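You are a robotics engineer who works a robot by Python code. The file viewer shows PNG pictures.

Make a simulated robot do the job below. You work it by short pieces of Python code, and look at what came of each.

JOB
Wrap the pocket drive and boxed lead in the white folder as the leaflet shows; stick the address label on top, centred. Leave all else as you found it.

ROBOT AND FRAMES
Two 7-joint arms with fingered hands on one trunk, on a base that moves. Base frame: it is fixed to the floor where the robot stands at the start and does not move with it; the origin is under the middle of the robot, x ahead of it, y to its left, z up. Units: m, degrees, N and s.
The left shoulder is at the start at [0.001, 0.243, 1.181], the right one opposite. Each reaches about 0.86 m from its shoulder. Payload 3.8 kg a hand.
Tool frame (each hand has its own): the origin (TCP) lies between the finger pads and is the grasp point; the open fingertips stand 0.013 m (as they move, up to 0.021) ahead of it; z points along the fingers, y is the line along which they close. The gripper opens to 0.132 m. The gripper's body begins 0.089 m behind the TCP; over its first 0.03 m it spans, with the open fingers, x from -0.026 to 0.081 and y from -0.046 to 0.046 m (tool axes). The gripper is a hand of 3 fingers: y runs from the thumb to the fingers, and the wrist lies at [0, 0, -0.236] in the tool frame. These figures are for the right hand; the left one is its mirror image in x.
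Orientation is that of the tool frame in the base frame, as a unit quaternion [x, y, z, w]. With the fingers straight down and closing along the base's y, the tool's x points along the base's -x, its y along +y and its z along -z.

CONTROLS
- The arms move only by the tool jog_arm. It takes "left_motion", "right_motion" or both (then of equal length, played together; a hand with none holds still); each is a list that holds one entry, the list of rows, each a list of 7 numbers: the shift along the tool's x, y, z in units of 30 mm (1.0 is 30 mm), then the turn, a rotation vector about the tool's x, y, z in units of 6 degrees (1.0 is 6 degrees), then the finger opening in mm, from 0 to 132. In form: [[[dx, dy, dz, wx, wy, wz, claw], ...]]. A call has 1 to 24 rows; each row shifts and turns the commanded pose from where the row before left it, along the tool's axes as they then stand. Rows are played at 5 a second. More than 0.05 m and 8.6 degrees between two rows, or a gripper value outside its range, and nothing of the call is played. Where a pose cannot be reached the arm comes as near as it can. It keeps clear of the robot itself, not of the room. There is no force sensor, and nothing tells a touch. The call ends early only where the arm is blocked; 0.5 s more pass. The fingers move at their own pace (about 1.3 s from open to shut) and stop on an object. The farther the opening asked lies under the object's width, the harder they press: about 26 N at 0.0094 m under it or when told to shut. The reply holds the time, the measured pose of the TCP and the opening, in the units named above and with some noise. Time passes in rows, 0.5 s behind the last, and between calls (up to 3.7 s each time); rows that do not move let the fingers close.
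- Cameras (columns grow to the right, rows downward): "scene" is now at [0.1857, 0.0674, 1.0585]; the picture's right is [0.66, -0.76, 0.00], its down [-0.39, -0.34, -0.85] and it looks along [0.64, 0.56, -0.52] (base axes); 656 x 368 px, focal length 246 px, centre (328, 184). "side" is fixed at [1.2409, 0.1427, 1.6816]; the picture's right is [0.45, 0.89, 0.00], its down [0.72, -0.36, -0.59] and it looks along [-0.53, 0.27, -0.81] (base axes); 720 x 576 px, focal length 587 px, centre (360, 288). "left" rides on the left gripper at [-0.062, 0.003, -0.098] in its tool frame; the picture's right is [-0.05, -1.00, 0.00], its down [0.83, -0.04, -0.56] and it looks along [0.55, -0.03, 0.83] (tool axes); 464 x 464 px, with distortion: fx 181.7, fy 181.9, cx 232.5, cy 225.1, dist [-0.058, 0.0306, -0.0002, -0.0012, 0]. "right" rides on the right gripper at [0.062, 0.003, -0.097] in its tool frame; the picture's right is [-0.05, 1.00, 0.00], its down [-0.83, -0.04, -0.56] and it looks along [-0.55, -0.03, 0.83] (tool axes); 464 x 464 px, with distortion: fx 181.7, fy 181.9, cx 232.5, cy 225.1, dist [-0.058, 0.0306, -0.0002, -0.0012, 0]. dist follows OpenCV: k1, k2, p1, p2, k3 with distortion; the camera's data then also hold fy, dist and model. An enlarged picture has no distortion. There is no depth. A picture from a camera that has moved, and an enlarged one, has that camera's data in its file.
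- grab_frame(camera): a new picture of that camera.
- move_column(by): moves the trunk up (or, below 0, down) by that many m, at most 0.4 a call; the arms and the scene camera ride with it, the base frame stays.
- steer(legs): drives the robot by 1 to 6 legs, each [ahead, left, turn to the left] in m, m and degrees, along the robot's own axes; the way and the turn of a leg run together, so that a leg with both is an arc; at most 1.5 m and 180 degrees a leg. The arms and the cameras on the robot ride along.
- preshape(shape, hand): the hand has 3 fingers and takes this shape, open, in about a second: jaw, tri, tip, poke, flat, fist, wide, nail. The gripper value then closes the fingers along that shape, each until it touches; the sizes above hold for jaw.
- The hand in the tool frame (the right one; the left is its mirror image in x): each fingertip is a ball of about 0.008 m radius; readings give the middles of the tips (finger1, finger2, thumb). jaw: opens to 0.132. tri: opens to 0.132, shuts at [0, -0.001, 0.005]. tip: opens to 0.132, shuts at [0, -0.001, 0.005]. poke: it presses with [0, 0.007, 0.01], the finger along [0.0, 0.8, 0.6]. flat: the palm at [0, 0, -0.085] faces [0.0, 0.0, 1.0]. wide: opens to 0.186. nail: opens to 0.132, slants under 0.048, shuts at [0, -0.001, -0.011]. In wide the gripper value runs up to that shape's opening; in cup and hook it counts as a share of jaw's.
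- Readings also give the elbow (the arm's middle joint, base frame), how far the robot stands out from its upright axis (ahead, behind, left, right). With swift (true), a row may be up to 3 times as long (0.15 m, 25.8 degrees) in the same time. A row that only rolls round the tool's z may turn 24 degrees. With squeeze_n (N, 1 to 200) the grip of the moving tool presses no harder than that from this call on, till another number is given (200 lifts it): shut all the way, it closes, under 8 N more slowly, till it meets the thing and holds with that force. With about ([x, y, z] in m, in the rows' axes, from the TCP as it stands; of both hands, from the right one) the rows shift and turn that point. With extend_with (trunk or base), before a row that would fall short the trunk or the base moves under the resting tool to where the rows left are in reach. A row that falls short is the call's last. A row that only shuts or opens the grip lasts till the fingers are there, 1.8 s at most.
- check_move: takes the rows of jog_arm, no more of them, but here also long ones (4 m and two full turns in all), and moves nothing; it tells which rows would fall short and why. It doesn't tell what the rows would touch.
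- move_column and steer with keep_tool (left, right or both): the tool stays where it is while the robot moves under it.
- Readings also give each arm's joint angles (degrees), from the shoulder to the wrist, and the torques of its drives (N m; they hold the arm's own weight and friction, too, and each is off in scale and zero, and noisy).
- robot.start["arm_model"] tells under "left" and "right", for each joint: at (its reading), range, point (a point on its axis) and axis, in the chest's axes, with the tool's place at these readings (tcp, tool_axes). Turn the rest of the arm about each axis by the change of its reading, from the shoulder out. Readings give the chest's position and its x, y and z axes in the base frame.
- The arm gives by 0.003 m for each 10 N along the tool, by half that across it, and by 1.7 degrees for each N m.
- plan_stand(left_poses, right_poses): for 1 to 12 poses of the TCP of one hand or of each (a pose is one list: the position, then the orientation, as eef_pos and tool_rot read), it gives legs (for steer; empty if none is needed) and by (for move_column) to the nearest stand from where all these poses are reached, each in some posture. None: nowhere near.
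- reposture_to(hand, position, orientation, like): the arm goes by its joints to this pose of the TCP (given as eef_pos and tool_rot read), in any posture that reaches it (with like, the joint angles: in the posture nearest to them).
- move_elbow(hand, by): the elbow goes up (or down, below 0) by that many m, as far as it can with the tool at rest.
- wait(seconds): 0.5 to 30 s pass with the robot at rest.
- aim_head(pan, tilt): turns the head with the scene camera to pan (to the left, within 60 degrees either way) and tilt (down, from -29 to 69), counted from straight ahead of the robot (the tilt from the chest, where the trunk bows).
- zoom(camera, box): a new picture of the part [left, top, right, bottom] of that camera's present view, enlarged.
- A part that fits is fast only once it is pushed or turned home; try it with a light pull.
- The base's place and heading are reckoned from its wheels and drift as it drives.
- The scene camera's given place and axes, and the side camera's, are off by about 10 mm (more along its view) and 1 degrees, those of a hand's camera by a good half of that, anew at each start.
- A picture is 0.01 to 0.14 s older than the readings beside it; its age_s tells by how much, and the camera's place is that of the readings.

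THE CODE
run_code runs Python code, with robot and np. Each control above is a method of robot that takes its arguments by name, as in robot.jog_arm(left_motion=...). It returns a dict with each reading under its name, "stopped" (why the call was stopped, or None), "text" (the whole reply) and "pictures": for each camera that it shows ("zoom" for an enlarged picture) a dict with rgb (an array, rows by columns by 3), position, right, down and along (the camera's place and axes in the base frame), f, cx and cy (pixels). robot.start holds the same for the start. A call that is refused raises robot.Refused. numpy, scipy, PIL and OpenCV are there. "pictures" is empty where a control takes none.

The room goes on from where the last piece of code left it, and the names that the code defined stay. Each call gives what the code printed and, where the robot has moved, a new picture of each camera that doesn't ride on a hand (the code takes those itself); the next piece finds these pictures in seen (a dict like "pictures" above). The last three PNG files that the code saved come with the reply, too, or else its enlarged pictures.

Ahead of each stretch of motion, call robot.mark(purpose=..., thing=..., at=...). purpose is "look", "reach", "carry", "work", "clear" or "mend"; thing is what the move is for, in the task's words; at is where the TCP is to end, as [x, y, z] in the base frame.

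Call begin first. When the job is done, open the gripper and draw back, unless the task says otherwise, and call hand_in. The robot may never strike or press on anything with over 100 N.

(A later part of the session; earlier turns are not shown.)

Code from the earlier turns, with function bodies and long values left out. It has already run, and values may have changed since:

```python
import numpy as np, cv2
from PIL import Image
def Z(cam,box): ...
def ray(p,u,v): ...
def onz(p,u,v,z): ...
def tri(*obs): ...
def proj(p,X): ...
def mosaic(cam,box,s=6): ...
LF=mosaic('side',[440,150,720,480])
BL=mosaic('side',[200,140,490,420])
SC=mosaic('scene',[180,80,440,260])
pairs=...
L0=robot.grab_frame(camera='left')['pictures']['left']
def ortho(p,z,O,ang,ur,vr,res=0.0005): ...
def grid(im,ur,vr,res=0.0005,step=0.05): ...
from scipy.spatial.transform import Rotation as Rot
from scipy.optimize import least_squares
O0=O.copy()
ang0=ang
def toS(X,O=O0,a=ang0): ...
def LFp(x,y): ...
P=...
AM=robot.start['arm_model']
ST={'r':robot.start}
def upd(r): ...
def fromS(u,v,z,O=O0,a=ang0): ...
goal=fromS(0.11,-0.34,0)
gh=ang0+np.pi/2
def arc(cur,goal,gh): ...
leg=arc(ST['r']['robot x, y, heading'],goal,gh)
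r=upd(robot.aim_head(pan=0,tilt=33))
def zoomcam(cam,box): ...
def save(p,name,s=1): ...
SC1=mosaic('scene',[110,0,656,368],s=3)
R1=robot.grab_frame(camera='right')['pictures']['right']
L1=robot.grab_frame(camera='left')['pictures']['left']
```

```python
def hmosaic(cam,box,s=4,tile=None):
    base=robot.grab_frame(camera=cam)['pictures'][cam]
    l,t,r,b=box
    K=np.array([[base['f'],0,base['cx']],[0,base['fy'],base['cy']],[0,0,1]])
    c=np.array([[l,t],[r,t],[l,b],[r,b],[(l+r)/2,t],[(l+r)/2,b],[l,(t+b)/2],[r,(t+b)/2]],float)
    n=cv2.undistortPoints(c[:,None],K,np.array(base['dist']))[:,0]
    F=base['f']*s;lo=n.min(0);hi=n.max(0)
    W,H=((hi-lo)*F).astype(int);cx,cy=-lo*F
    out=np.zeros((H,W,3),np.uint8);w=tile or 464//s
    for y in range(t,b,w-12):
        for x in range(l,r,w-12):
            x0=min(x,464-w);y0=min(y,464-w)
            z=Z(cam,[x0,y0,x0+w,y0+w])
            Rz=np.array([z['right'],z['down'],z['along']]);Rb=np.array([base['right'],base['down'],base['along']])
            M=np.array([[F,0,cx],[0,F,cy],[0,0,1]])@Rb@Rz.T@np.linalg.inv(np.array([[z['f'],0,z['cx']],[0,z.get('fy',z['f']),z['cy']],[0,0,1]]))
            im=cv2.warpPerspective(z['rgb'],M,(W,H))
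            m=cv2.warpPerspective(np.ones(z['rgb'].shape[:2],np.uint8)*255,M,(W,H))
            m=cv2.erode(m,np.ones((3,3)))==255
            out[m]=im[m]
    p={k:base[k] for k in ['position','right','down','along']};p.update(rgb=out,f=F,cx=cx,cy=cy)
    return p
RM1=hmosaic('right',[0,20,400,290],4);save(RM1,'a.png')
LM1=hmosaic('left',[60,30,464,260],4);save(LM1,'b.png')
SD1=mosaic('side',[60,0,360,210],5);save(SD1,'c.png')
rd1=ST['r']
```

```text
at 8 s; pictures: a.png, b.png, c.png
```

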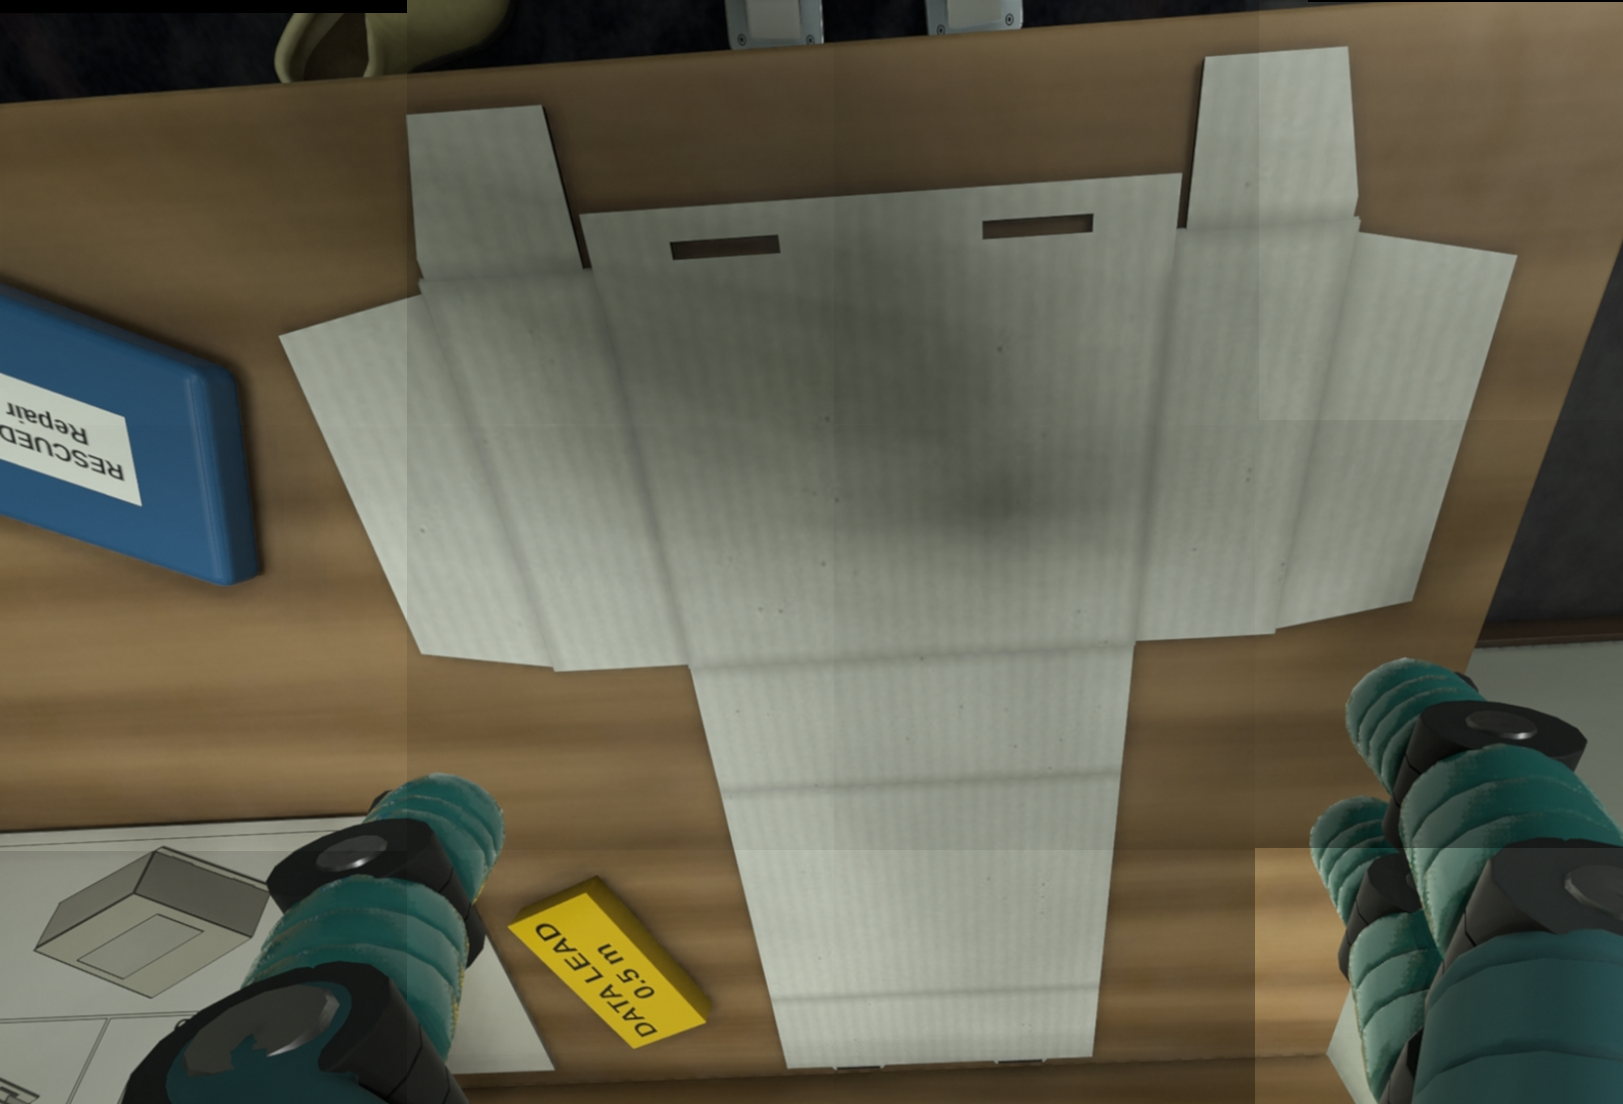

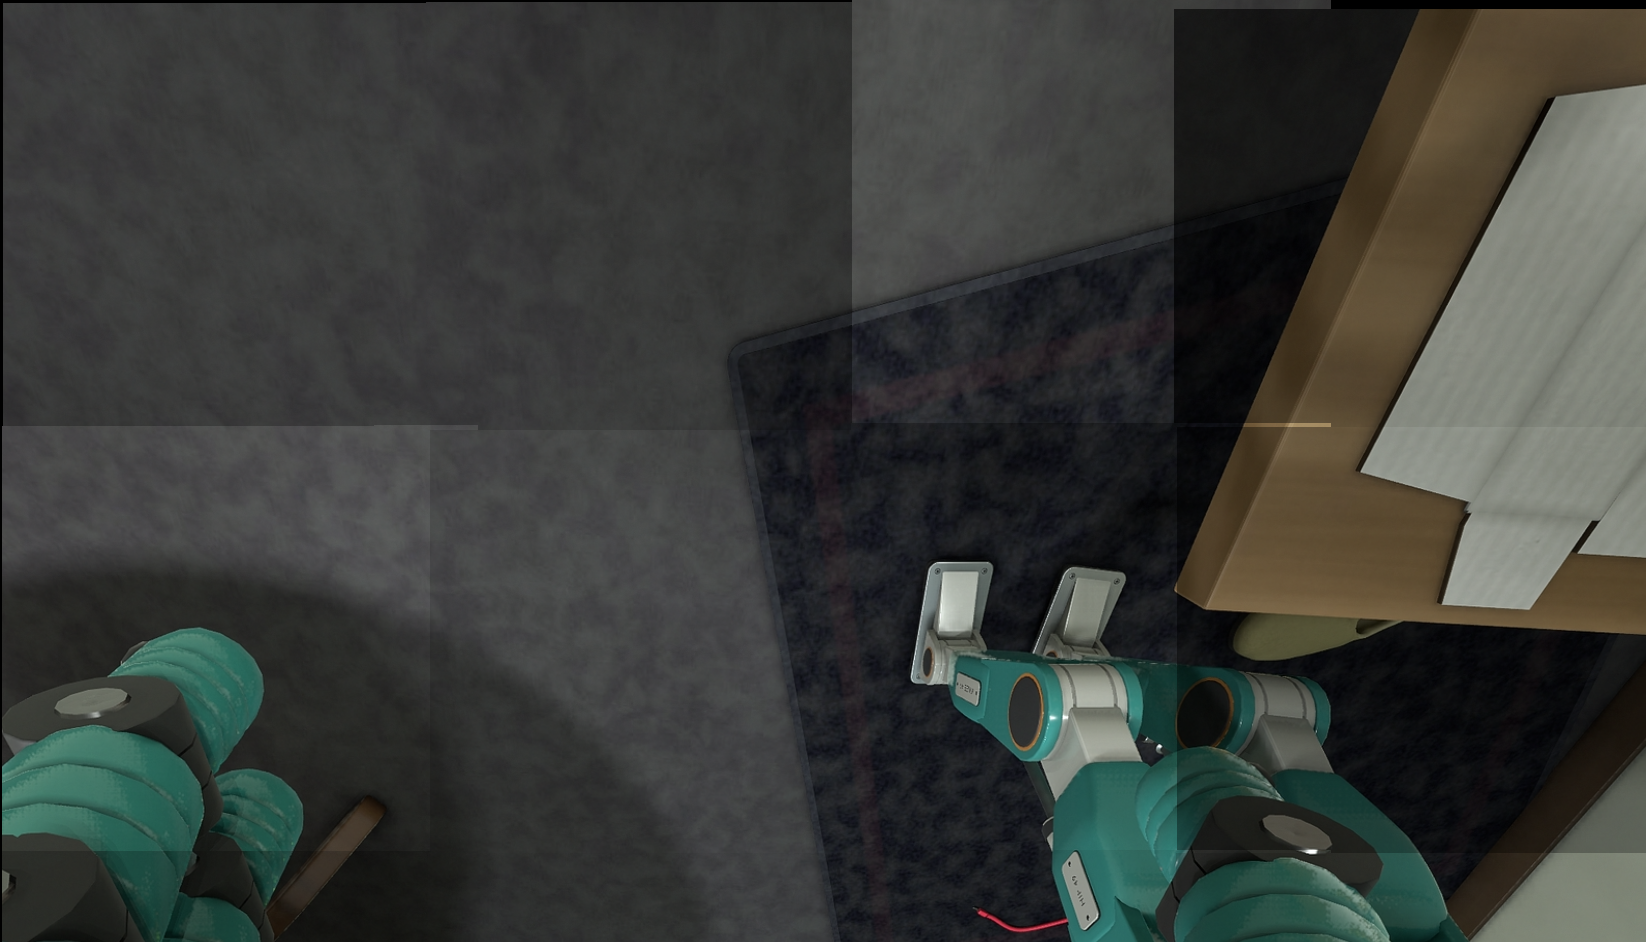

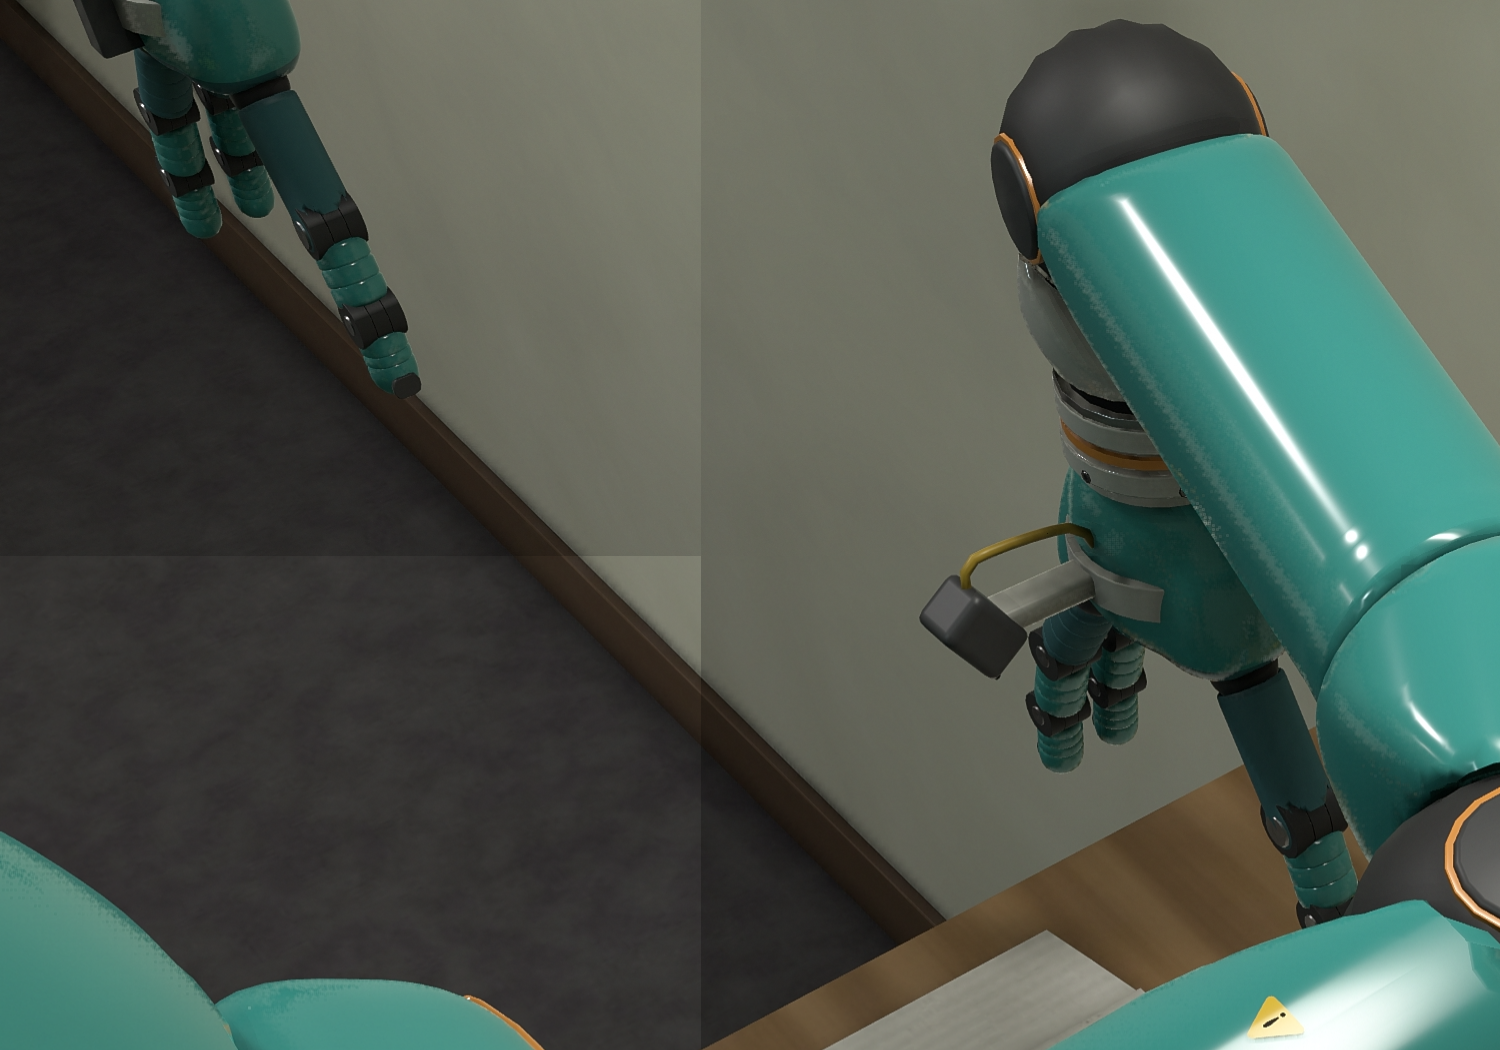

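```python
def Rz(a): return Rot.from_rotvec([0,0,a]).as_matrix()
def pose(r,h): return np.array(r[h+'_eef_pos']),Rot.from_quat(r[h+'_tool_rot']).as_matrix()
def tipsW(r,h):
    p,R=pose(r,h);return p+np.array(r[h+'_fingertips'])@R.T
def corr(p,c,T=None):
    # apply mount correction c (6) in camera axes; T=(x,y,a): express in shelf frame
    q=dict(p);Rc=np.array([p['right'],p['down'],p['along']]).T
    u,_,vt=np.linalg.svd(Rc);Rc=u@vt
    pos=np.array(p['position'])+Rc@c[:3];Rc=Rc@Rot.from_rotvec(c[3:]).as_matrix()
    if T is not None:
        A=Rz(-T[2]);pos=A@(pos-np.array([T[0],T[1],0]));Rc=A@Rc
    q.update(position=pos,right=Rc[:,0],down=Rc[:,1],along=Rc[:,2]);return q
def inS(X,T): return (np.asarray(X)-np.array([T[0],T[1],0]))@Rz(-T[2]).T
obs=[]
for k,(a,b) in pairs.items():
    obs+= [(k,'side',BL,0,a,1.5),(k,'scene',SC,0,b,1.5)]
obs+=[('baseF_front','side',BL,0,(599,1027),1.5)]
for k,a in dict(flapN_back=(210,683),flapN_front=(62,885),earN_out=(161,1034),earN_in=(286,1036),baseN_front=(326,957),baseF_front=(863,964),baseN_back=(435,670),baseF_back=(800,673),endN=(518,449),endF=(752,451),flapF_back=(1027,690),flapF_front=(1145,899),earF_in=(892,1045),earF_out=(1020,1047),lead1=(809,469),lead2=(895,540),lead3=(867,458),lead4=(959,523),dl1=(1255,770),dl2=(1269,826),dl3=(1503,896),dl4=(1469,829)).items(): obs.append((k,'scene',SC1,1,a,1.2))
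for k,a in dict(flapN_back=(1412,600),flapN_front=(1517,255),earN_out=(1348,46),earN_in=(1205,57),baseN_front=(1181,173),baseF_front=(580,214),baseN_back=(1135,641),baseF_back=(689,665),endN=(1092,1056),endF=(788,1068),flapF_back=(422,653),flapF_front=(279,336),earF_in=(541,105),earF_out=(407,115),lead1=(706,1022),lead2=(585,893),lead3=(635,1048),lead4=(508,927),dl1=(142,506),dl2=(125,417)).items(): obs.append((k,'right',RM1,1,a,1.2))
for k,a in dict(flapN_back=(1555,97),flapN_front=(1361,471),earN_out=(1443,603),earN_in=(1530,609),baseN_front=(1579,553)).items(): obs.append((k,'left',LM1,1,a,1.5))
for k,a in dict(flapN_back=(608,326),flapN_front=(738,307),earN_in=(876,113),baseN_back=(597,173),endN=(252,239)).items(): obs.append((k,'left',L0,0,(a[0]/2,a[1]/2),0.8))
for k,a in dict(dl1=(1177,1259),dl2=(1075,1283),dl3=(1147,1500),dl4=(1253,1474)).items(): obs.append((k,'side',BL,0,a,1.5))
tobs=[('right',0,'scene',SC1,1,(321,296),2),('right',1,'scene',SC1,1,(350,279),2),('right',2,'scene',SC1,1,(801,287),2),
('right',0,'right',RM1,1,(1404,712),4),('right',1,'right',RM1,1,(1360,842),4),('right',2,'right',RM1,1,(443,826),4),
('left',0,'left',LM1,1,(196,685),4),('left',1,'left',LM1,1,(248,818),4),('left',2,'left',LM1,1,(1205,802),4),
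('left',1,'side',SD1,1,(202,218),2.5),('left',0,'side',SD1,1,(255,199),2.5),('left',2,'side',SD1,1,(396,372),2.5),('right',0,'side',SD1,1,(1061,749),2.5),('right',1,'side',SD1,1,(1116,723),2.5)]
names=sorted({o[0] for o in obs});cams=['scene','side','left','right']
rds=[robot.start,rd1]
init={}
for k in names:
    oo=[(o[2],*o[4]) for o in obs if o[0]==k];init[k]=toS(tri(*oo)[0])
def unpack(x):
    C={c:x[6*i:6*i+6] for i,c in enumerate(cams)};T=[x[24:27],x[27:30]];zt=x[30]
    return C,T,zt,{k:x[31+3*i:34+3*i] for i,k in enumerate(names)}
def res(x,show=False):
    C,T,zt,Pn=unpack(x);e=[]
    for k,c,p,t,a,s in obs:
        d=(proj(corr(p,C[c],T[0 if c=='side' else t]),Pn[k])-a)/s;e+=list(d)
        if show and np.abs(d).max()>2: print(k,c,t,d*s)
    for h,i,c,p,t,a,s in tobs:
        d=(proj(corr(p,C[c],T[0 if c=='side' else t]),inS(tipsW(rds[t],h)[i],T[t]))-a)/s;e+=list(d)
        if show: print(h,i,c,d*s)
    for c in cams:
        k=1 if c in('scene','side') else .55
        e+=list(C[c][:3]/(0.008*k))+list(C[c][3:]/(0.012*k))
    for k in names:
        if not k.startswith(('lead','dl')): e.append((Pn[k][2]-zt)/0.0002)
    e+=list(Pn['baseN_front'][:2]/1e-4)+[(Pn['endN'][0])/2e-4]
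    e+=list((T[1]-T[0])/[0.02,0.02,0.02])
    return np.array(e)
x0=np.r_[np.zeros(24),O0[:2],ang0,O0[:2],ang0,0.7995,np.concatenate([init[k] for k in names])]
sol=least_squares(res,x0,loss='soft_l1',x_scale=0.01);res(sol.x,True)
CC,TT,ZT,PN=unpack(sol.x);print(sol.cost,ZT,TT);print(CC)
for k in names: print(k,PN[k])
cov=np.linalg.inv(sol.jac.T@sol.jac);print(np.sqrt(np.diag(cov))[24:31])
```

```text
right 0 scene [2.0636 3.5793]
right 1 scene [-1.8481 -0.8888]
right 2 scene [ 0.4918 -0.5038]
right 0 right [-1.7417 -3.7376]
right 1 right [4.9397 1.9183]
right 2 right [-0.82    2.0206]
left 0 left [-0.4334 -5.3315]
left 1 left [2.3337 1.6342]
left 2 left [-1.7974  0.3734]
left 1 side [-1.1939  1.1815]
left 0 side [ 0.6714 -2.0331]
left 2 side [-1.5065 -1.1802]
right 0 side [-0.1527  3.9598]
right 1 side [-0.3587 -1.1998]
26.622155728984982 0.8034517568362117 [array([0.4638, 0.2641, 0.2184]), array([0.4658, 0.2611, 0.2296])]
{'scene': array([-0.0011, -0.0065, -0.0194, -0.0141, -0.0099, -0.0058]), 'side': array([-0.0007, -0.0001, -0.002 ,  0.0054, -0.0083,  0.0049]), 'left': array([-0.0016, -0.0018,  0.01  , -0.0022,  0.0072, -0.0017]), 'right': array([0.0036, 0.002 , 0.0041, 0.007 , 0.0019, 0.0022])}
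baseF_back [0.193  0.1507 0.8034]
baseF_front [ 0.1923 -0.      0.8035]
baseN_back [-0.0006  0.151   0.8035]
baseN_front [-0.     -0.      0.8035]
dl1 [0.3716 0.0743 0.8209]
dl2 [0.3592 0.0468 0.8208]
dl3 [0.4231 0.0182 0.8213]
dl4 [0.4354 0.0456 0.8216]
earF_in [ 0.1961 -0.0257  0.8034]
earF_out [ 0.2377 -0.0256  0.8034]
earN_in [-0.0037 -0.0255  0.8034]
earN_out [-0.0452 -0.0256  0.8035]
endF [0.1926 0.416  0.8035]
endN [0.     0.416  0.8035]
flapF_back [0.3065 0.139  0.8035]
flapF_front [0.3064 0.0262 0.8035]
flapN_back [-0.1139  0.139   0.8034]
flapN_front [-0.1139  0.0263  0.8034]
lead1 [0.229  0.3577 0.8168]
lead2 [0.2687 0.2611 0.8167]
lead3 [0.2763 0.3775 0.8164]
lead4 [0.3159 0.281  0.817 ]
[0.0006 0.0006 0.0022 0.0005 0.0005 0.002  0.0007]
at 8 s; pictures: none, as the robot has not moved
```

```python
T1=TT[1].copy();TS=TT[0].copy()
def C(p,cam): return corr(p,CC[cam],TS if cam=='side' else T1)
def spose(h,r=None):
    p,R=pose(r or ST['r'],h);return inS(p,T1),Rz(-T1[2])@R
def stips(h,r=None): return inS(tipsW(r or ST['r'],h),T1)
def toB(X): return Rz(T1[2])@np.asarray(X,float)+np.array([T1[0],T1[1],0])
cSC=C(SC1,'scene');cLF=C(LF,'side');cBL=C(BL,'side');cR=C(RM1,'right');cS0=corr(SC,CC['scene'],TS)
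print('leaf tl',tri((cSC,1053,72),(cLF,539,26)));print('leaf bl',tri((cSC,1029,594),(cLF,20,900),(cS0,918,292)))
for k in ['lab_bl','lab_br','lab_fl','lab_fr']: print(k,tri((cLF,*P[k][0]),(cS0,*P[k][1])))
print('robot',inS(np.r_[ST['r']['robot x, y, heading'][:2],0],T1),np.degrees(T1[2]))
ur=(0.28,0.52);vr=(-0.05,0.15)
a=grid(ortho(cBL,0.818,[0,0],0,ur,vr,0.0003),ur,vr,0.0003,0.02);b=grid(ortho(cSC,0.818,[0,0],0,ur,vr,0.0003),ur,vr,0.0003,0.02)
save(np.hstack([a,b]),'a.png')
# arm model
def FK(h,q):
    m=AM[h];Rm=np.eye(3);t=np.zeros(3);pts=[]
    for i in range(7):
        a=np.array(m['axis'][i]);a/=np.linalg.norm(a);p=np.array(m['point'][i]);pts.append(Rm@p+t)
        Ri=Rot.from_rotvec(a*np.radians(q[i]-m['at'][i])).as_matrix()
        t=t+Rm@(p-Ri@p);Rm=Rm@Ri
    return Rm@np.array(m['tcp'])+t,Rm@np.array(m['tool_axes']).T,np.array(pts)
def chest(r=None):
    r=r or ST['r'];return inS(r['chest position'],T1),Rz(-T1[2])@np.array(r['chest axes']).T
def FKs(h,q,r=None):
    p,R,pts=FK(h,q);c,A=chest(r);return c+A@p,A@R,c+pts@A.T
for h in ['left','right']:
    p,R,pts=FKs(h,ST['r'][h+'_joint angles']);print(h,p,spose(h)[0]);print(R-spose(h)[1]);print(pts)
```

```text
leaf tl (array([0.3407, 0.3668, 1.0658]), [np.float64(8.70350003084777e-05), np.float64(8.703500030833472e-05)])
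leaf bl (array([0.3401, 0.2166, 0.8067]), [np.float64(0.0015359512359583924), np.float64(0.00104979571806588), np.float64(0.0010439999435141322)])
lab_bl (array([0.599 , 0.1538, 0.879 ]), [np.float64(0.00047311775462751033), np.float64(0.0004731177546276214)])
lab_br (array([0.671 , 0.1299, 0.8782]), [np.float64(0.0003317323121174016), np.float64(0.0003317323121173429)])
lab_fl (array([0.5625, 0.0503, 0.8745]), [np.float64(0.002942134542772936), np.float64(0.002942134542772891)])
lab_fr (array([0.6356, 0.0232, 0.8765]), [np.float64(0.00015659978555896317), np.float64(0.00015659978555896317)])
robot [ 0.1228 -0.337   0.    ] 13.153883068650158
left [-0.3812  0.0077  1.0361] [-0.3808  0.0071  1.0368]
[[-0.0003 -0.      0.0006]
 [ 0.      0.0003  0.0007]
 [-0.0007 -0.0005  0.    ]]
[[-0.0519 -0.333   1.1808]
 [-0.1209 -0.3343  1.1809]
 [-0.1968 -0.3249  1.2403]
 [-0.3764 -0.2746  1.3707]
 [-0.3937 -0.1785  1.3503]
 [-0.3809  0.0078  1.2724]
 [-0.3809  0.0078  1.2174]]
right [0.0896 0.1033 1.0162] [0.0888 0.103  1.0164]
[[ 0.001  -0.     -0.0018]
 [-0.     -0.0009  0.0013]
 [-0.0013  0.0018 -0.0001]]
[[ 0.2959 -0.3328  1.1808]
 [ 0.3582 -0.31    1.2   ]
 [ 0.3712 -0.2144  1.2045]
 [ 0.3727  0.0128  1.2182]
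 [ 0.2864  0.0615  1.2299]
 [ 0.0897  0.1034  1.2525]
 [ 0.0897  0.1034  1.1975]]
at 8 s; pictures: a.png
```

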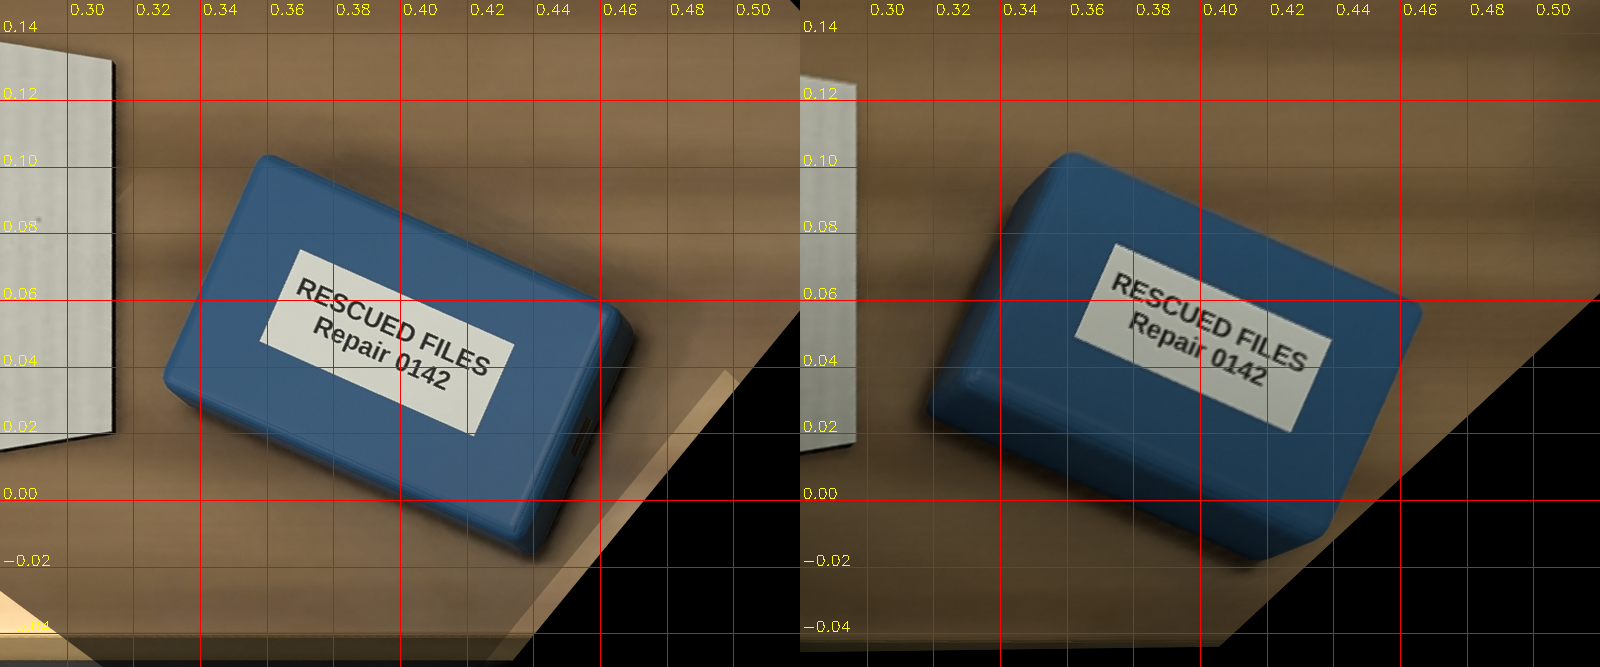

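```python
p,R=spose('right')
def onplane(cam,u,v,p0,n):
    o,d=ray(cam,u,v);return o+d*((p0-o)@n)/(d@n)
for nm,px,x in [('PIP',(314,90),0.022),('DIP',(302,224),0.021),('tip',(321,296),0.012),('tPIP',(763,92),0.012),('tDIP',(801,218),0.010),('ttip',(801,287),0),('tnail_tip',(830,307),0),('tnail_top',(832,279),0),('tball_bot',(803,313),0),('fnail',(297,316),0.012),('fbot',(325,322),.012)]:
    print(nm,R.T@(onplane(cSC,*px,p+R[:,0]*x,R[:,0])-p))
z=Z('scene',[350,70,400,110]);save(z,'a.png');zz1=z
z=Z('scene',[195,70,245,110]);save(z,'b.png');zz2=z
z=mosaic('side',[225,50,345,190],6);save(z,'c.png')
```

```text
PIP [ 0.022   0.0579 -0.0491]
DIP [ 0.021   0.0699 -0.0174]
tip [0.012  0.0736 0.0045]
tPIP [ 0.012  -0.0567 -0.0482]
tDIP [ 0.01   -0.0703 -0.0173]
ttip [-0.     -0.0742  0.0045]
tnail_tip [-0.     -0.0841  0.0107]
tnail_top [ 0.     -0.0836  0.002 ]
tball_bot [-0.     -0.0757  0.0126]
fnail [0.012  0.0826 0.0105]
fbot [0.012  0.0744 0.0123]
at 8 s; pictures: a.png, b.png, c.png
```

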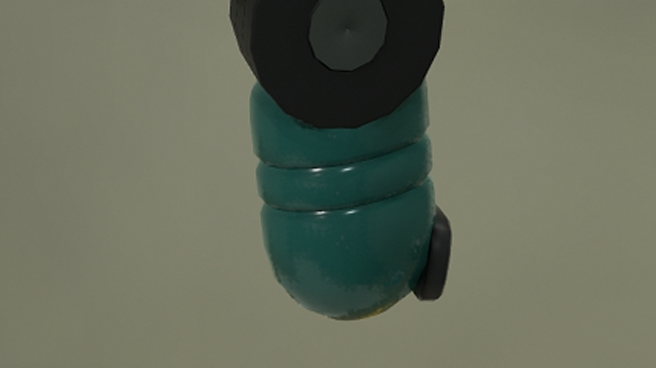

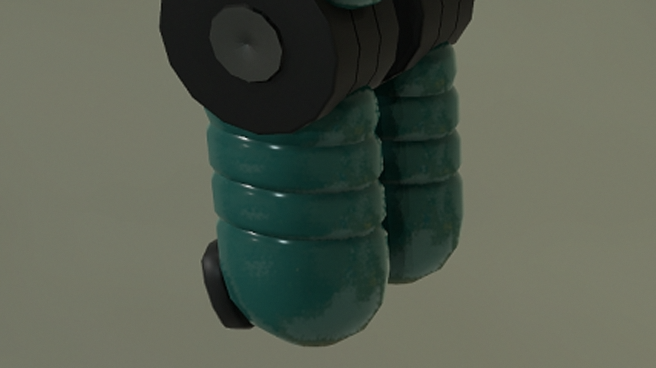

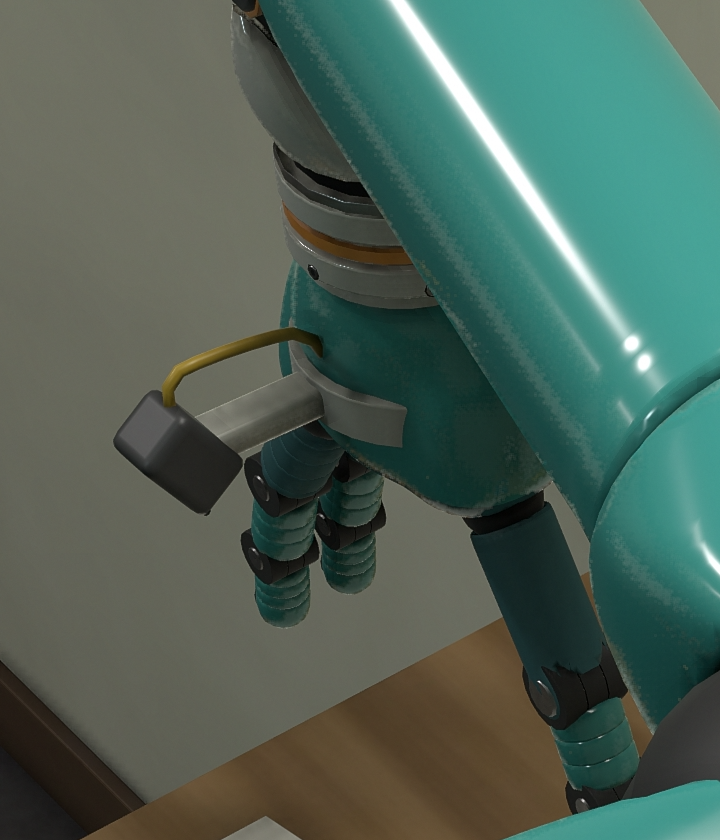

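```python
Rdown=np.array([[0,-1,0],[-1,0,0],[0,0,-1]],float).T  # x->-v, y->-u, z->down
def RV(ax,deg): return Rot.from_rotvec(np.array(ax,float)/np.linalg.norm(ax)*np.radians(deg)).as_matrix()
EX,EY,EZ=np.eye(3)
def handpts(h,g):
    s=1 if h=='right' else -1;S=[]
    def cap(a,b,r0,r1,n=5):
        for t in np.linspace(0,1,n): S.append([*(np.array(a)*(1-t)+np.array(b)*t),r0*(1-t)+r1*t])
    for x,sg in [(0.012,1),(-0.012,1),(0,-1)]:
        tip=[x,sg*(g/2+0.008),0.005];dip=[x,sg*(g/2+0.008-0.03*g),-0.017];pip=[x,sg*(0.028+0.225*g),-0.048];mcp=[x,sg*0.03,-0.09]
        cap(tip,dip,0.0085,0.0105);cap(dip,pip,0.0105,0.0125);cap(pip,mcp,0.0125,0.013)
    for y in (-0.022,0,0.022): cap([0,y,-0.108],[0,y*0.7,-0.13],0.028,0.03,2)
    cap([0,0,-0.15],[0,0,-0.236],0.037,0.046)
    cap([s*0.03,0,-0.112],[s*0.068,0,-0.108],0.01,0.017,3)
    return np.array(S)
la,lb=np.array([0.340,0.2166,0.8067]),np.array([0.3407,0.3668,1.0658])
def dleaf(X):
    e=(lb-la)/np.linalg.norm(lb-la);d=X-la
    a=np.clip(d[:,0],0,0.43);b=np.clip(d@e,0,np.linalg.norm(lb-la))
    return np.linalg.norm(d-a[:,None]*EX-b[:,None]*e,axis=1)
def hw(h,p,R,g):
    S=handpts(h,g);return p+S[:,:3]@R.T,S[:,3]
leadc=np.array([0.2725,0.3193,0.8095]);leaddir=RV(EZ,22.3)@EY
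shR=np.array([0.364,-0.332,1.181])
for tilt in (15,25,30,35,40):
  for roll in (0,4):
    for off in (0,0.015):
        R=RV(EZ,22.3)@RV(EY,-roll)@RV(EX,tilt)@Rdown;p=leadc+leaddir*off+[0,0,0.004]
        X,rr=hw('right',p,R,0.07);w=p-0.236*R[:,2]
        print(tilt,roll,off,'clear %.4f'%(dleaf(X)-rr).min(),'reach %.3f'%np.linalg.norm(w-shR),w)
```

```text
15 0 0 clear 0.0108 reach 0.615 [0.2957 0.2628 1.0415]
15 0 0.015 clear 0.0182 reach 0.629 [0.29   0.2767 1.0415]
15 4 0 clear 0.0181 reach 0.611 [0.281  0.2568 1.0409]
15 4 0.015 clear 0.0255 reach 0.625 [0.2753 0.2706 1.0409]
25 0 0 clear 0.0029 reach 0.582 [0.3103 0.227  1.0274]
25 0 0.015 clear 0.0084 reach 0.596 [0.3047 0.2409 1.0274]
25 4 0 clear 0.0087 reach 0.578 [0.2965 0.2214 1.0269]
25 4 0.015 clear 0.0162 reach 0.592 [0.2909 0.2352 1.0269]
30 0 0 clear -0.0010 reach 0.568 [0.3173 0.2101 1.0179]
30 0 0.015 clear 0.0051 reach 0.582 [0.3116 0.224  1.0179]
30 4 0 clear 0.0050 reach 0.564 [0.3041 0.2047 1.0174]
30 4 0.015 clear 0.0125 reach 0.578 [0.2984 0.2186 1.0174]
35 0 0 clear -0.0041 reach 0.556 [0.3239 0.1941 1.0068]
35 0 0.015 clear 0.0027 reach 0.569 [0.3182 0.2079 1.0068]
35 4 0 clear 0.0019 reach 0.552 [0.3114 0.1889 1.0063]
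35 4 0.015 clear 0.0083 reach 0.566 [0.3057 0.2028 1.0063]
40 0 0 clear -0.0065 reach 0.545 [0.3301 0.1789 0.9943]
40 0 0.015 clear -0.0002 reach 0.558 [0.3244 0.1928 0.9943]
40 4 0 clear -0.0007 reach 0.542 [0.3184 0.1742 0.9938]
40 4 0.015 clear 0.0045 reach 0.555 [0.3127 0.188  0.9938]
at 8 s; pictures: none, as the robot has not moved
```

```python
from scipy.spatial.transform import Slerp
from scipy.interpolate import PchipInterpolator
CMD={}
def sync(h):
    p,R=spose(h);CMD[h]=(p,R,CMD[h][2] if h in CMD else ST['r'][h+'_finger_gap'])
sync('left');sync('right')
def path(start,wps,smooth=True):
    """wps: (p,R,gap,n_rows); None keeps the last value. returns the pose of every row"""
    ks=[start];ts=[0]
    for p,R,g,n in wps:
        ks.append((ks[-1][0] if p is None else np.array(p,float),ks[-1][1] if R is None else R,ks[-1][2] if g is None else g));ts.append(ts[-1]+n)
    t=np.arange(1,ts[-1]+1);Pk=np.array([k[0] for k in ks])
    Pp=PchipInterpolator(ts,Pk)(t) if smooth and len(ks)>2 else np.stack([np.interp(t,ts,Pk[:,i]) for i in range(3)],1)
    Rs=Slerp(ts,Rot.from_matrix([k[1] for k in ks]))(t).as_matrix();G=np.interp(t,ts,[k[2] for k in ks])
    return list(zip(Pp,Rs,G))
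def rows(start,ps):
    out=[];p,R,_=start
    for q,S,g in ps:
        out.append([*(R.T@(q-p)/0.03),*(np.degrees(Rot.from_matrix(R.T@S).as_rotvec())/6),float(np.clip(g*1000,0,186))]);p,R=q,S
    return [[float(x) for x in r] for r in out]
def lim(h,ps):
    r=np.array(rows(CMD[h],ps));return round(np.linalg.norm(r[:,:3],axis=1).max()*0.03,4),round(np.linalg.norm(r[:,3:6],axis=1).max()*6,2),len(r)
def chk(left=None,right=None):
    a={}
    for h,ps in (('left',left),('right',right)):
        if ps is not None:
            if len(ps)>24: ps=[ps[i] for i in np.round(np.linspace(0,len(ps)-1,24)).astype(int)]
            a[h+'_motion']=[rows(CMD[h],ps)]
    print(robot.check_move(**a)['text'])
def report(hs=('left','right')):
    r=ST['r']
    for h in hs:
        p,R=spose(h);print(h,'p',p,'err',(p-CMD[h][0])*1000,'rot',np.degrees(Rot.from_matrix(R@CMD[h][1].T).as_rotvec()).round(1),'gap',r[h+'_finger_gap'],'q',r[h+'_joint angles'],'tq',r[h+'_joint torques'])
def play(left=None,right=None,quiet=False,**kw):
    P_={h:list(ps) for h,ps in (('left',left),('right',right)) if ps is not None}
    n=max(len(v) for v in P_.values())
    for h in P_:
        P_[h]+= [P_[h][-1]]*(n-len(P_[h]));a,b,_=lim(h,P_[h]);assert a<=0.05 and b<=8.6,(h,a,b)
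    k=int(np.ceil(n/24));m=int(np.ceil(n/k))
    for i in range(0,n,m):
        r=upd(robot.jog_arm(**{h+'_motion':[rows(CMD[h],v[i:i+m])] for h,v in P_.items()},**kw))
        for h,v in P_.items(): CMD[h]=v[i:i+m][-1]
        extra=[l for l in r['text'].split('\n') if not l.startswith(('time_s','left_','right_','trunk tr','robot x','stands','chest','head'))]
        if any(extra): print(extra)
        if r.get('stopped'): break
    if not quiet: report(list(P_))
    return r
def mark(purpose,thing,at): robot.mark(purpose=purpose,thing=thing,at=[float(x) for x in toB(at)])
for tilt in (8,12,16,20):
    R=RV(EZ,22.3)@RV(EX,tilt)@Rdown;p=leadc+leaddir*0.003+[0,0,0.006]
    ps=path(CMD['right'],[(p+[-0.015,-0.03,0.09],R,0.07,8),(p,R,0.07,4)])
    print(tilt);chk(right=ps)
```

```text
8
every row is in reach
right fingertips at the last pose, as now bent (base frame): [[0.602, 0.585, 0.809], [0.589, 0.604, 0.812], [0.717, 0.681, 0.811]]
12
every row is in reach
right fingertips at the last pose, as now bent (base frame): [[0.602, 0.585, 0.808], [0.588, 0.604, 0.813], [0.717, 0.681, 0.811]]
16
every row is in reach
right fingertips at the last pose, as now bent (base frame): [[0.602, 0.585, 0.808], [0.588, 0.604, 0.814], [0.716, 0.681, 0.812]]
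20
every row is in reach
right fingertips at the last pose, as now bent (base frame): [[0.601, 0.586, 0.807], [0.588, 0.604, 0.815], [0.716, 0.681, 0.812]]
at 8 s; pictures: scene, side
```

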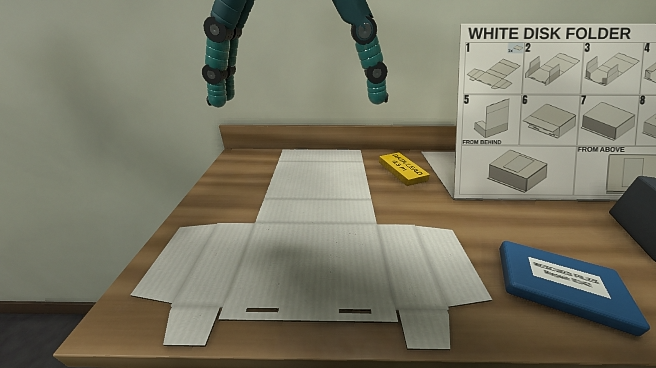

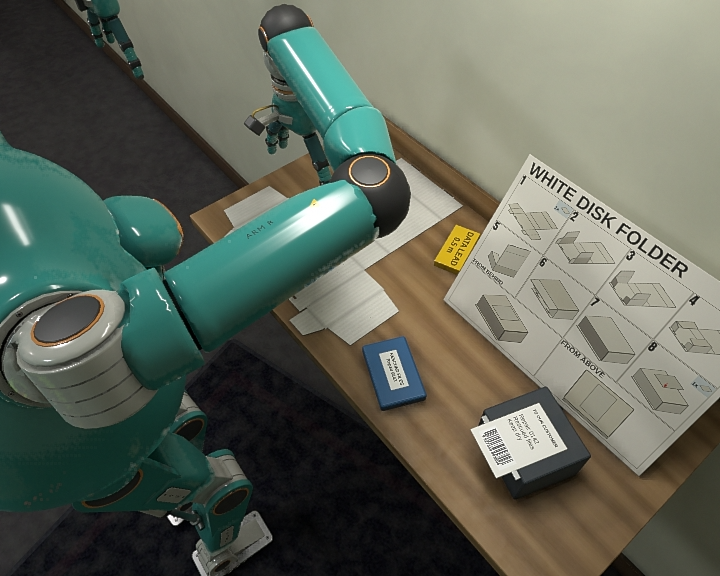

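```python
Rl=RV(EZ,22.3)@RV(EX,10)@Rdown;pl=np.array([0.2725,0.3193,0.8005+0.0125+0.005])+leaddir*0.002
ps=path(CMD['right'],[(pl+[-0.045,-0.05,0.10],Rl,0.075,7),(pl+[-0.003,-0.003,0.035],Rl,0.072,4)])
print(min((dleaf(X)-rr).min() for X,rr in (hw('right',*s) for s in ps)),lim('right',ps))
mark('reach','boxed lead',pl)
play(right=ps);print(ST['r']['right_fingertips'],ST['r']['chest position'],ST['r']['robot x, y, heading'])
RM2=hmosaic('right',[100,100,400,330],3);save(RM2,'a.png');rd2=ST['r']
c=C(RM2,'right');print([proj(c,PN[k]) for k in ['lead1','lead2','lead3','lead4']])
```

```text
0.01634372817241483 (np.float64(0.0416), np.float64(3.5), 11)
["right joints allow a turn about the tool's z of: [260.0, -80.0]"]
right p [0.2697 0.3178 0.8515] err [ 0.9623 -0.3256 -1.5   ] rot [-0.1  0.4  0.1] gap 0.0714 q [81.8, 26.2, -67.9, 37.4, 80.4, -71.9, -85.7] tq [20.82, 5.2, 2.31, 0.58, -0.23, 0.3, 0.07]
[[0.0118, 0.0426, 0.006], [-0.0119, 0.0426, 0.0054], [-0.0002, -0.0451, 0.0039]] [0.6648, -0.0545, 1.1832] [0.6621, -0.0391, 102.8]
[array([470.2831, 413.7025]), array([486.5865,  21.    ]), array([308.539 , 421.0283]), array([210.5454,  41.8164])]
at 11 s; pictures: scene, side, a.png
```

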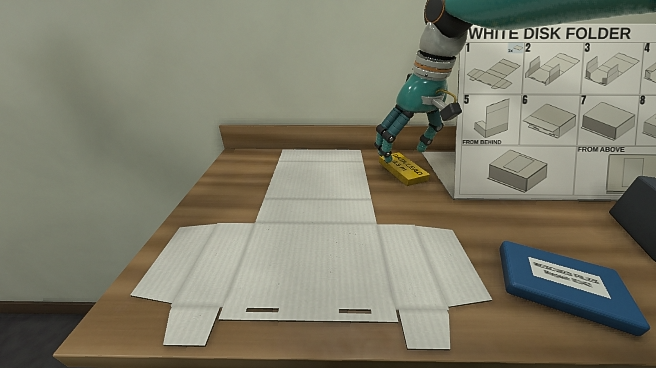

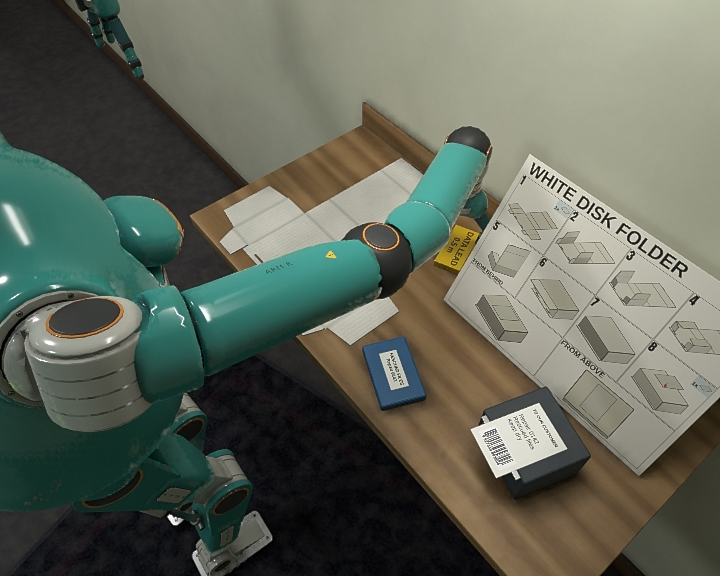

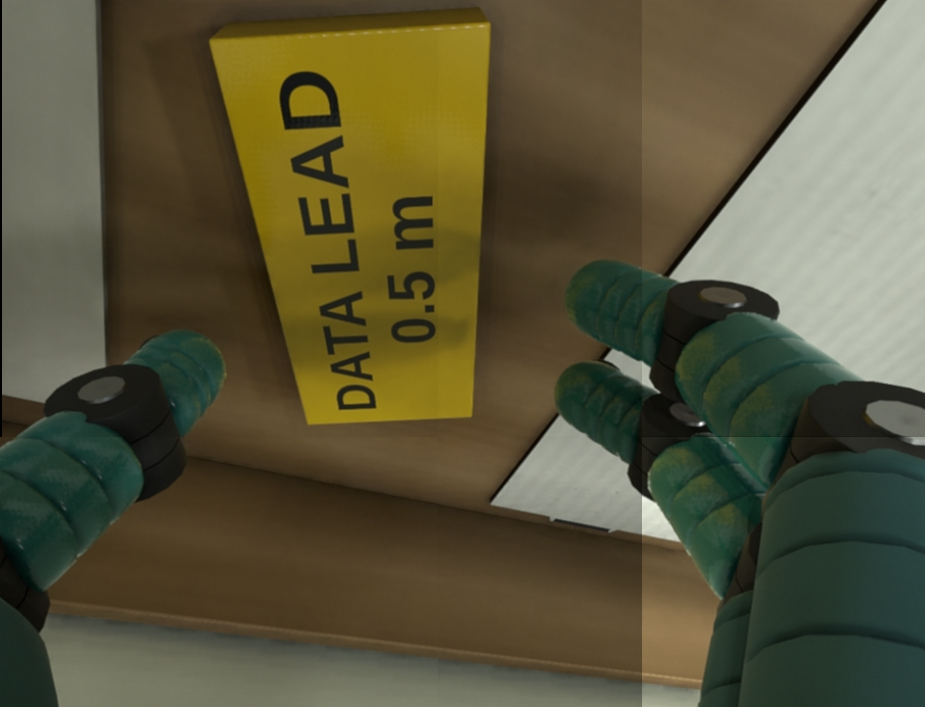

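```python
sync('right')
pl=pl+Rl[:,1]*0.001
play(right=path(CMD['right'],[(pl,Rl,0.070,3),(None,None,0.0,1)],smooth=False),squeeze_n=12)
print(stips('right'));g_lead=spose('right')
Rp=RV(EX,10)@Rdown
offs=g_lead[1].T@(np.array([0.2725,0.3193,0.8005])-g_lead[0])
pp=np.array([0.0425,0.092,0.8038])-Rp@offs;print(pp)
if 0.044<ST['r']['right_finger_gap']<0.056:
    mark('carry','boxed lead',pp)
    ps=path(CMD['right'],[(pl+[-0.012,-0.008,0.035],Rl,None,2),(pp+[0.02,0.02,0.045],Rp,None,8),(pp+[0,0,0.015],Rp,None,3)])
    play(right=ps)
    RM3=hmosaic('right',[60,60,420,330],3);save(RM3,'a.png')
    c=C(RM3,'right')
    save(grid(ortho(c,spose('right')[0][2]+(Rp@offs)[2]+0.0162,[0,0],0,(-0.04,0.14),(0,0.18),0.0003),(-0.04,0.14),(0,0.18),0.0003,0.02),'b.png')
```

```text
["right joints allow a turn about the tool's z of: [260.0, -80.0]"]
right p [0.2703 0.3236 0.8173] err [-0.4742  2.861  -0.7   ] rot [-0.  -0.2  0.2] gap 0.0464 q [81.0, 20.3, -67.5, 26.1, 79.9, -68.7, -91.6] tq [22.15, 4.36, 1.6, 0.85, -0.15, 0.27, 0.07]
[[0.2452 0.3008 0.8099]
 [0.2362 0.3236 0.8136]
 [0.2996 0.3364 0.8143]]
[0.0422 0.0968 0.8206]
["right joints allow a turn about the tool's z of: [210.0, -170.0]"]
right p [0.0386 0.0959 0.8348] err [-3.5848 -0.9157 -0.8088] rot [0.3 0.1 0.1] gap 0.0463 q [82.5, 15.1, -78.5, 83.7, 65.5, -82.2, -3.7] tq [17.61, 2.57, 4.87, 1.02, -0.34, 0.17, 0.09]
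at 16 s; pictures: scene, side, a.png, b.png
```

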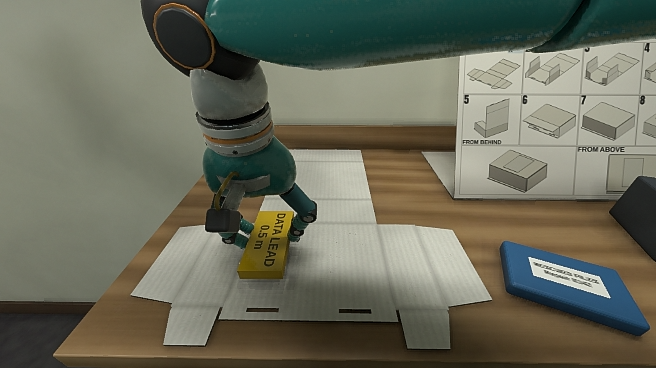

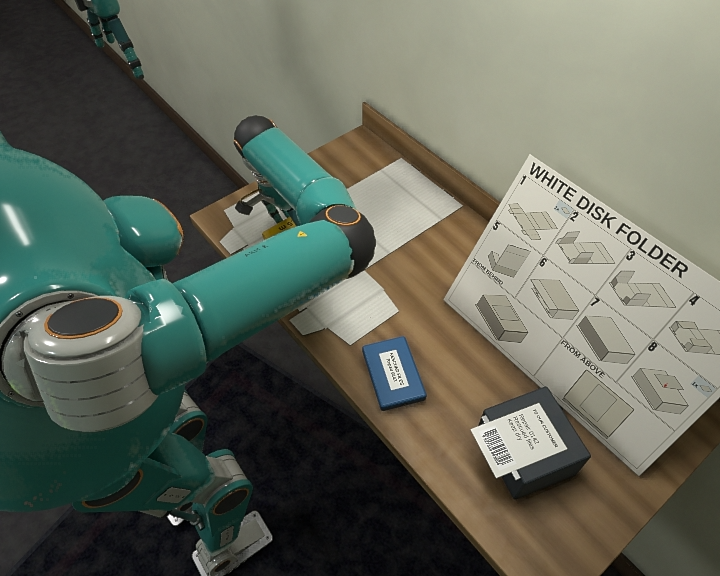

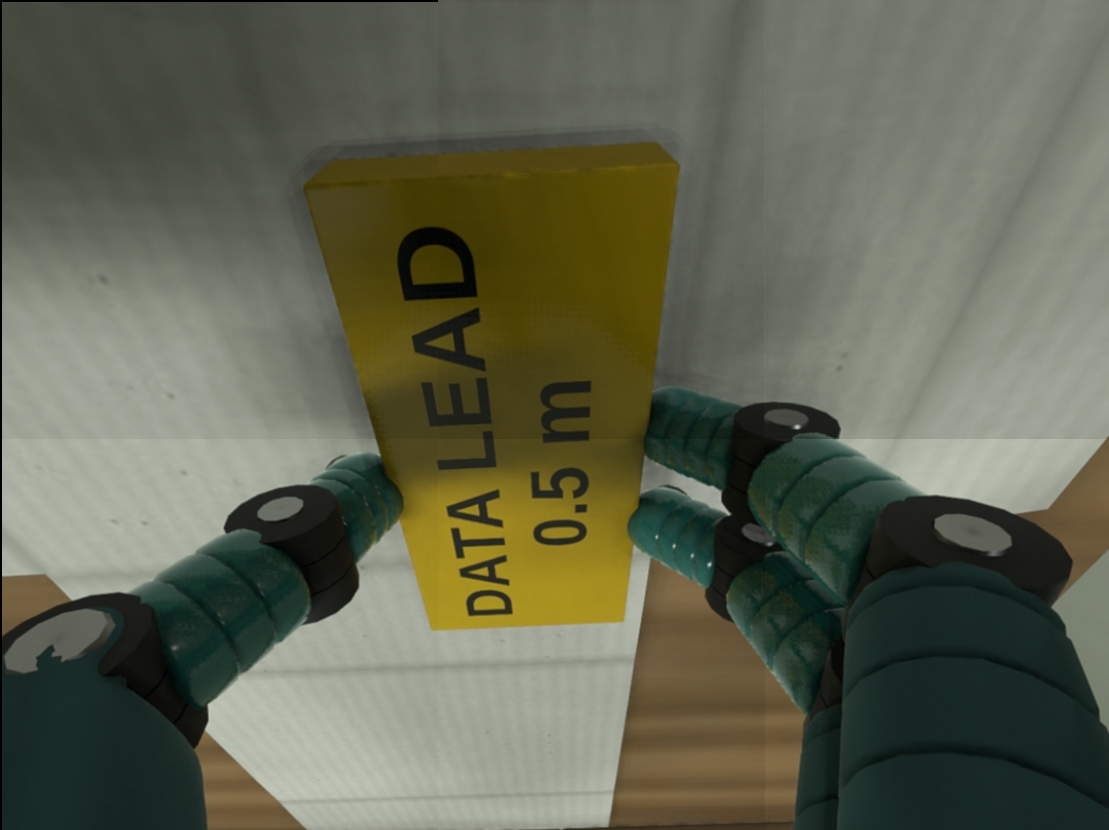

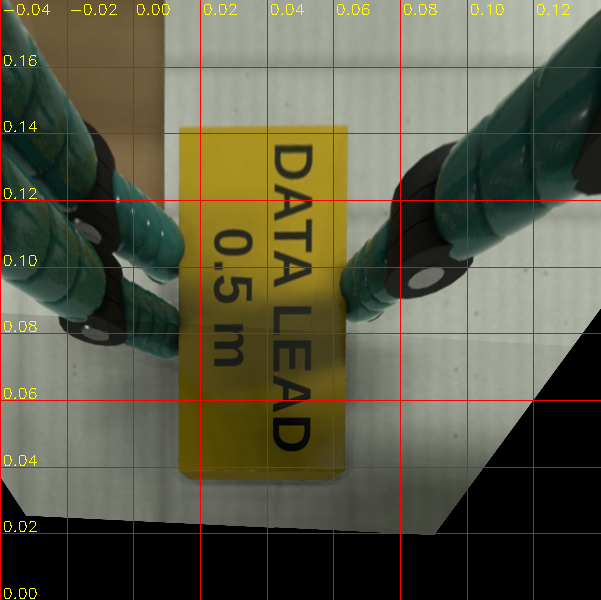

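```python
g=robot.grab_frame(camera='right');print(g.keys());print(g['text'])
# tool pose from the hand camera's data
def camrel(pic,r,h):
    p,R=pose(r,h);Rc=np.array([pic['right'],pic['down'],pic['along']]).T;return R.T@(pic['position']-p),R.T@Rc
REL={h:camrel(robot.start['pictures'][h],robot.start,h) for h in ('left','right')}
def live(h):
    pic=robot.grab_frame(camera=h)['pictures'][h];Rc=np.array([pic['right'],pic['down'],pic['along']]).T
    R=Rot.from_matrix(Rc@REL[h][1].T).as_matrix();p=pic['position']-R@REL[h][0];return inS(p,T1),Rz(-T1[2])@R
for i in range(4): print(live('right')[0],live('left')[0])
print(spose('right')[0],spose('left')[0],FKs('right',ST['r']['right_joint angles'])[0])
```

```text
dict_keys(['stopped', 'text', 'taken', 'pictures'])
taken
[0.0404 0.0944 0.8332] [-0.3813  0.007   1.0369]
[0.0404 0.0944 0.8332] [-0.3813  0.007   1.0369]
[0.0404 0.0944 0.8332] [-0.3813  0.007   1.0369]
[0.0404 0.0944 0.8332] [-0.3813  0.007   1.0369]
[0.0386 0.0959 0.8348] [-0.381   0.007   1.0367] [0.0399 0.0965 0.8343]
at 16 s; pictures: none, as the robot has not moved
```

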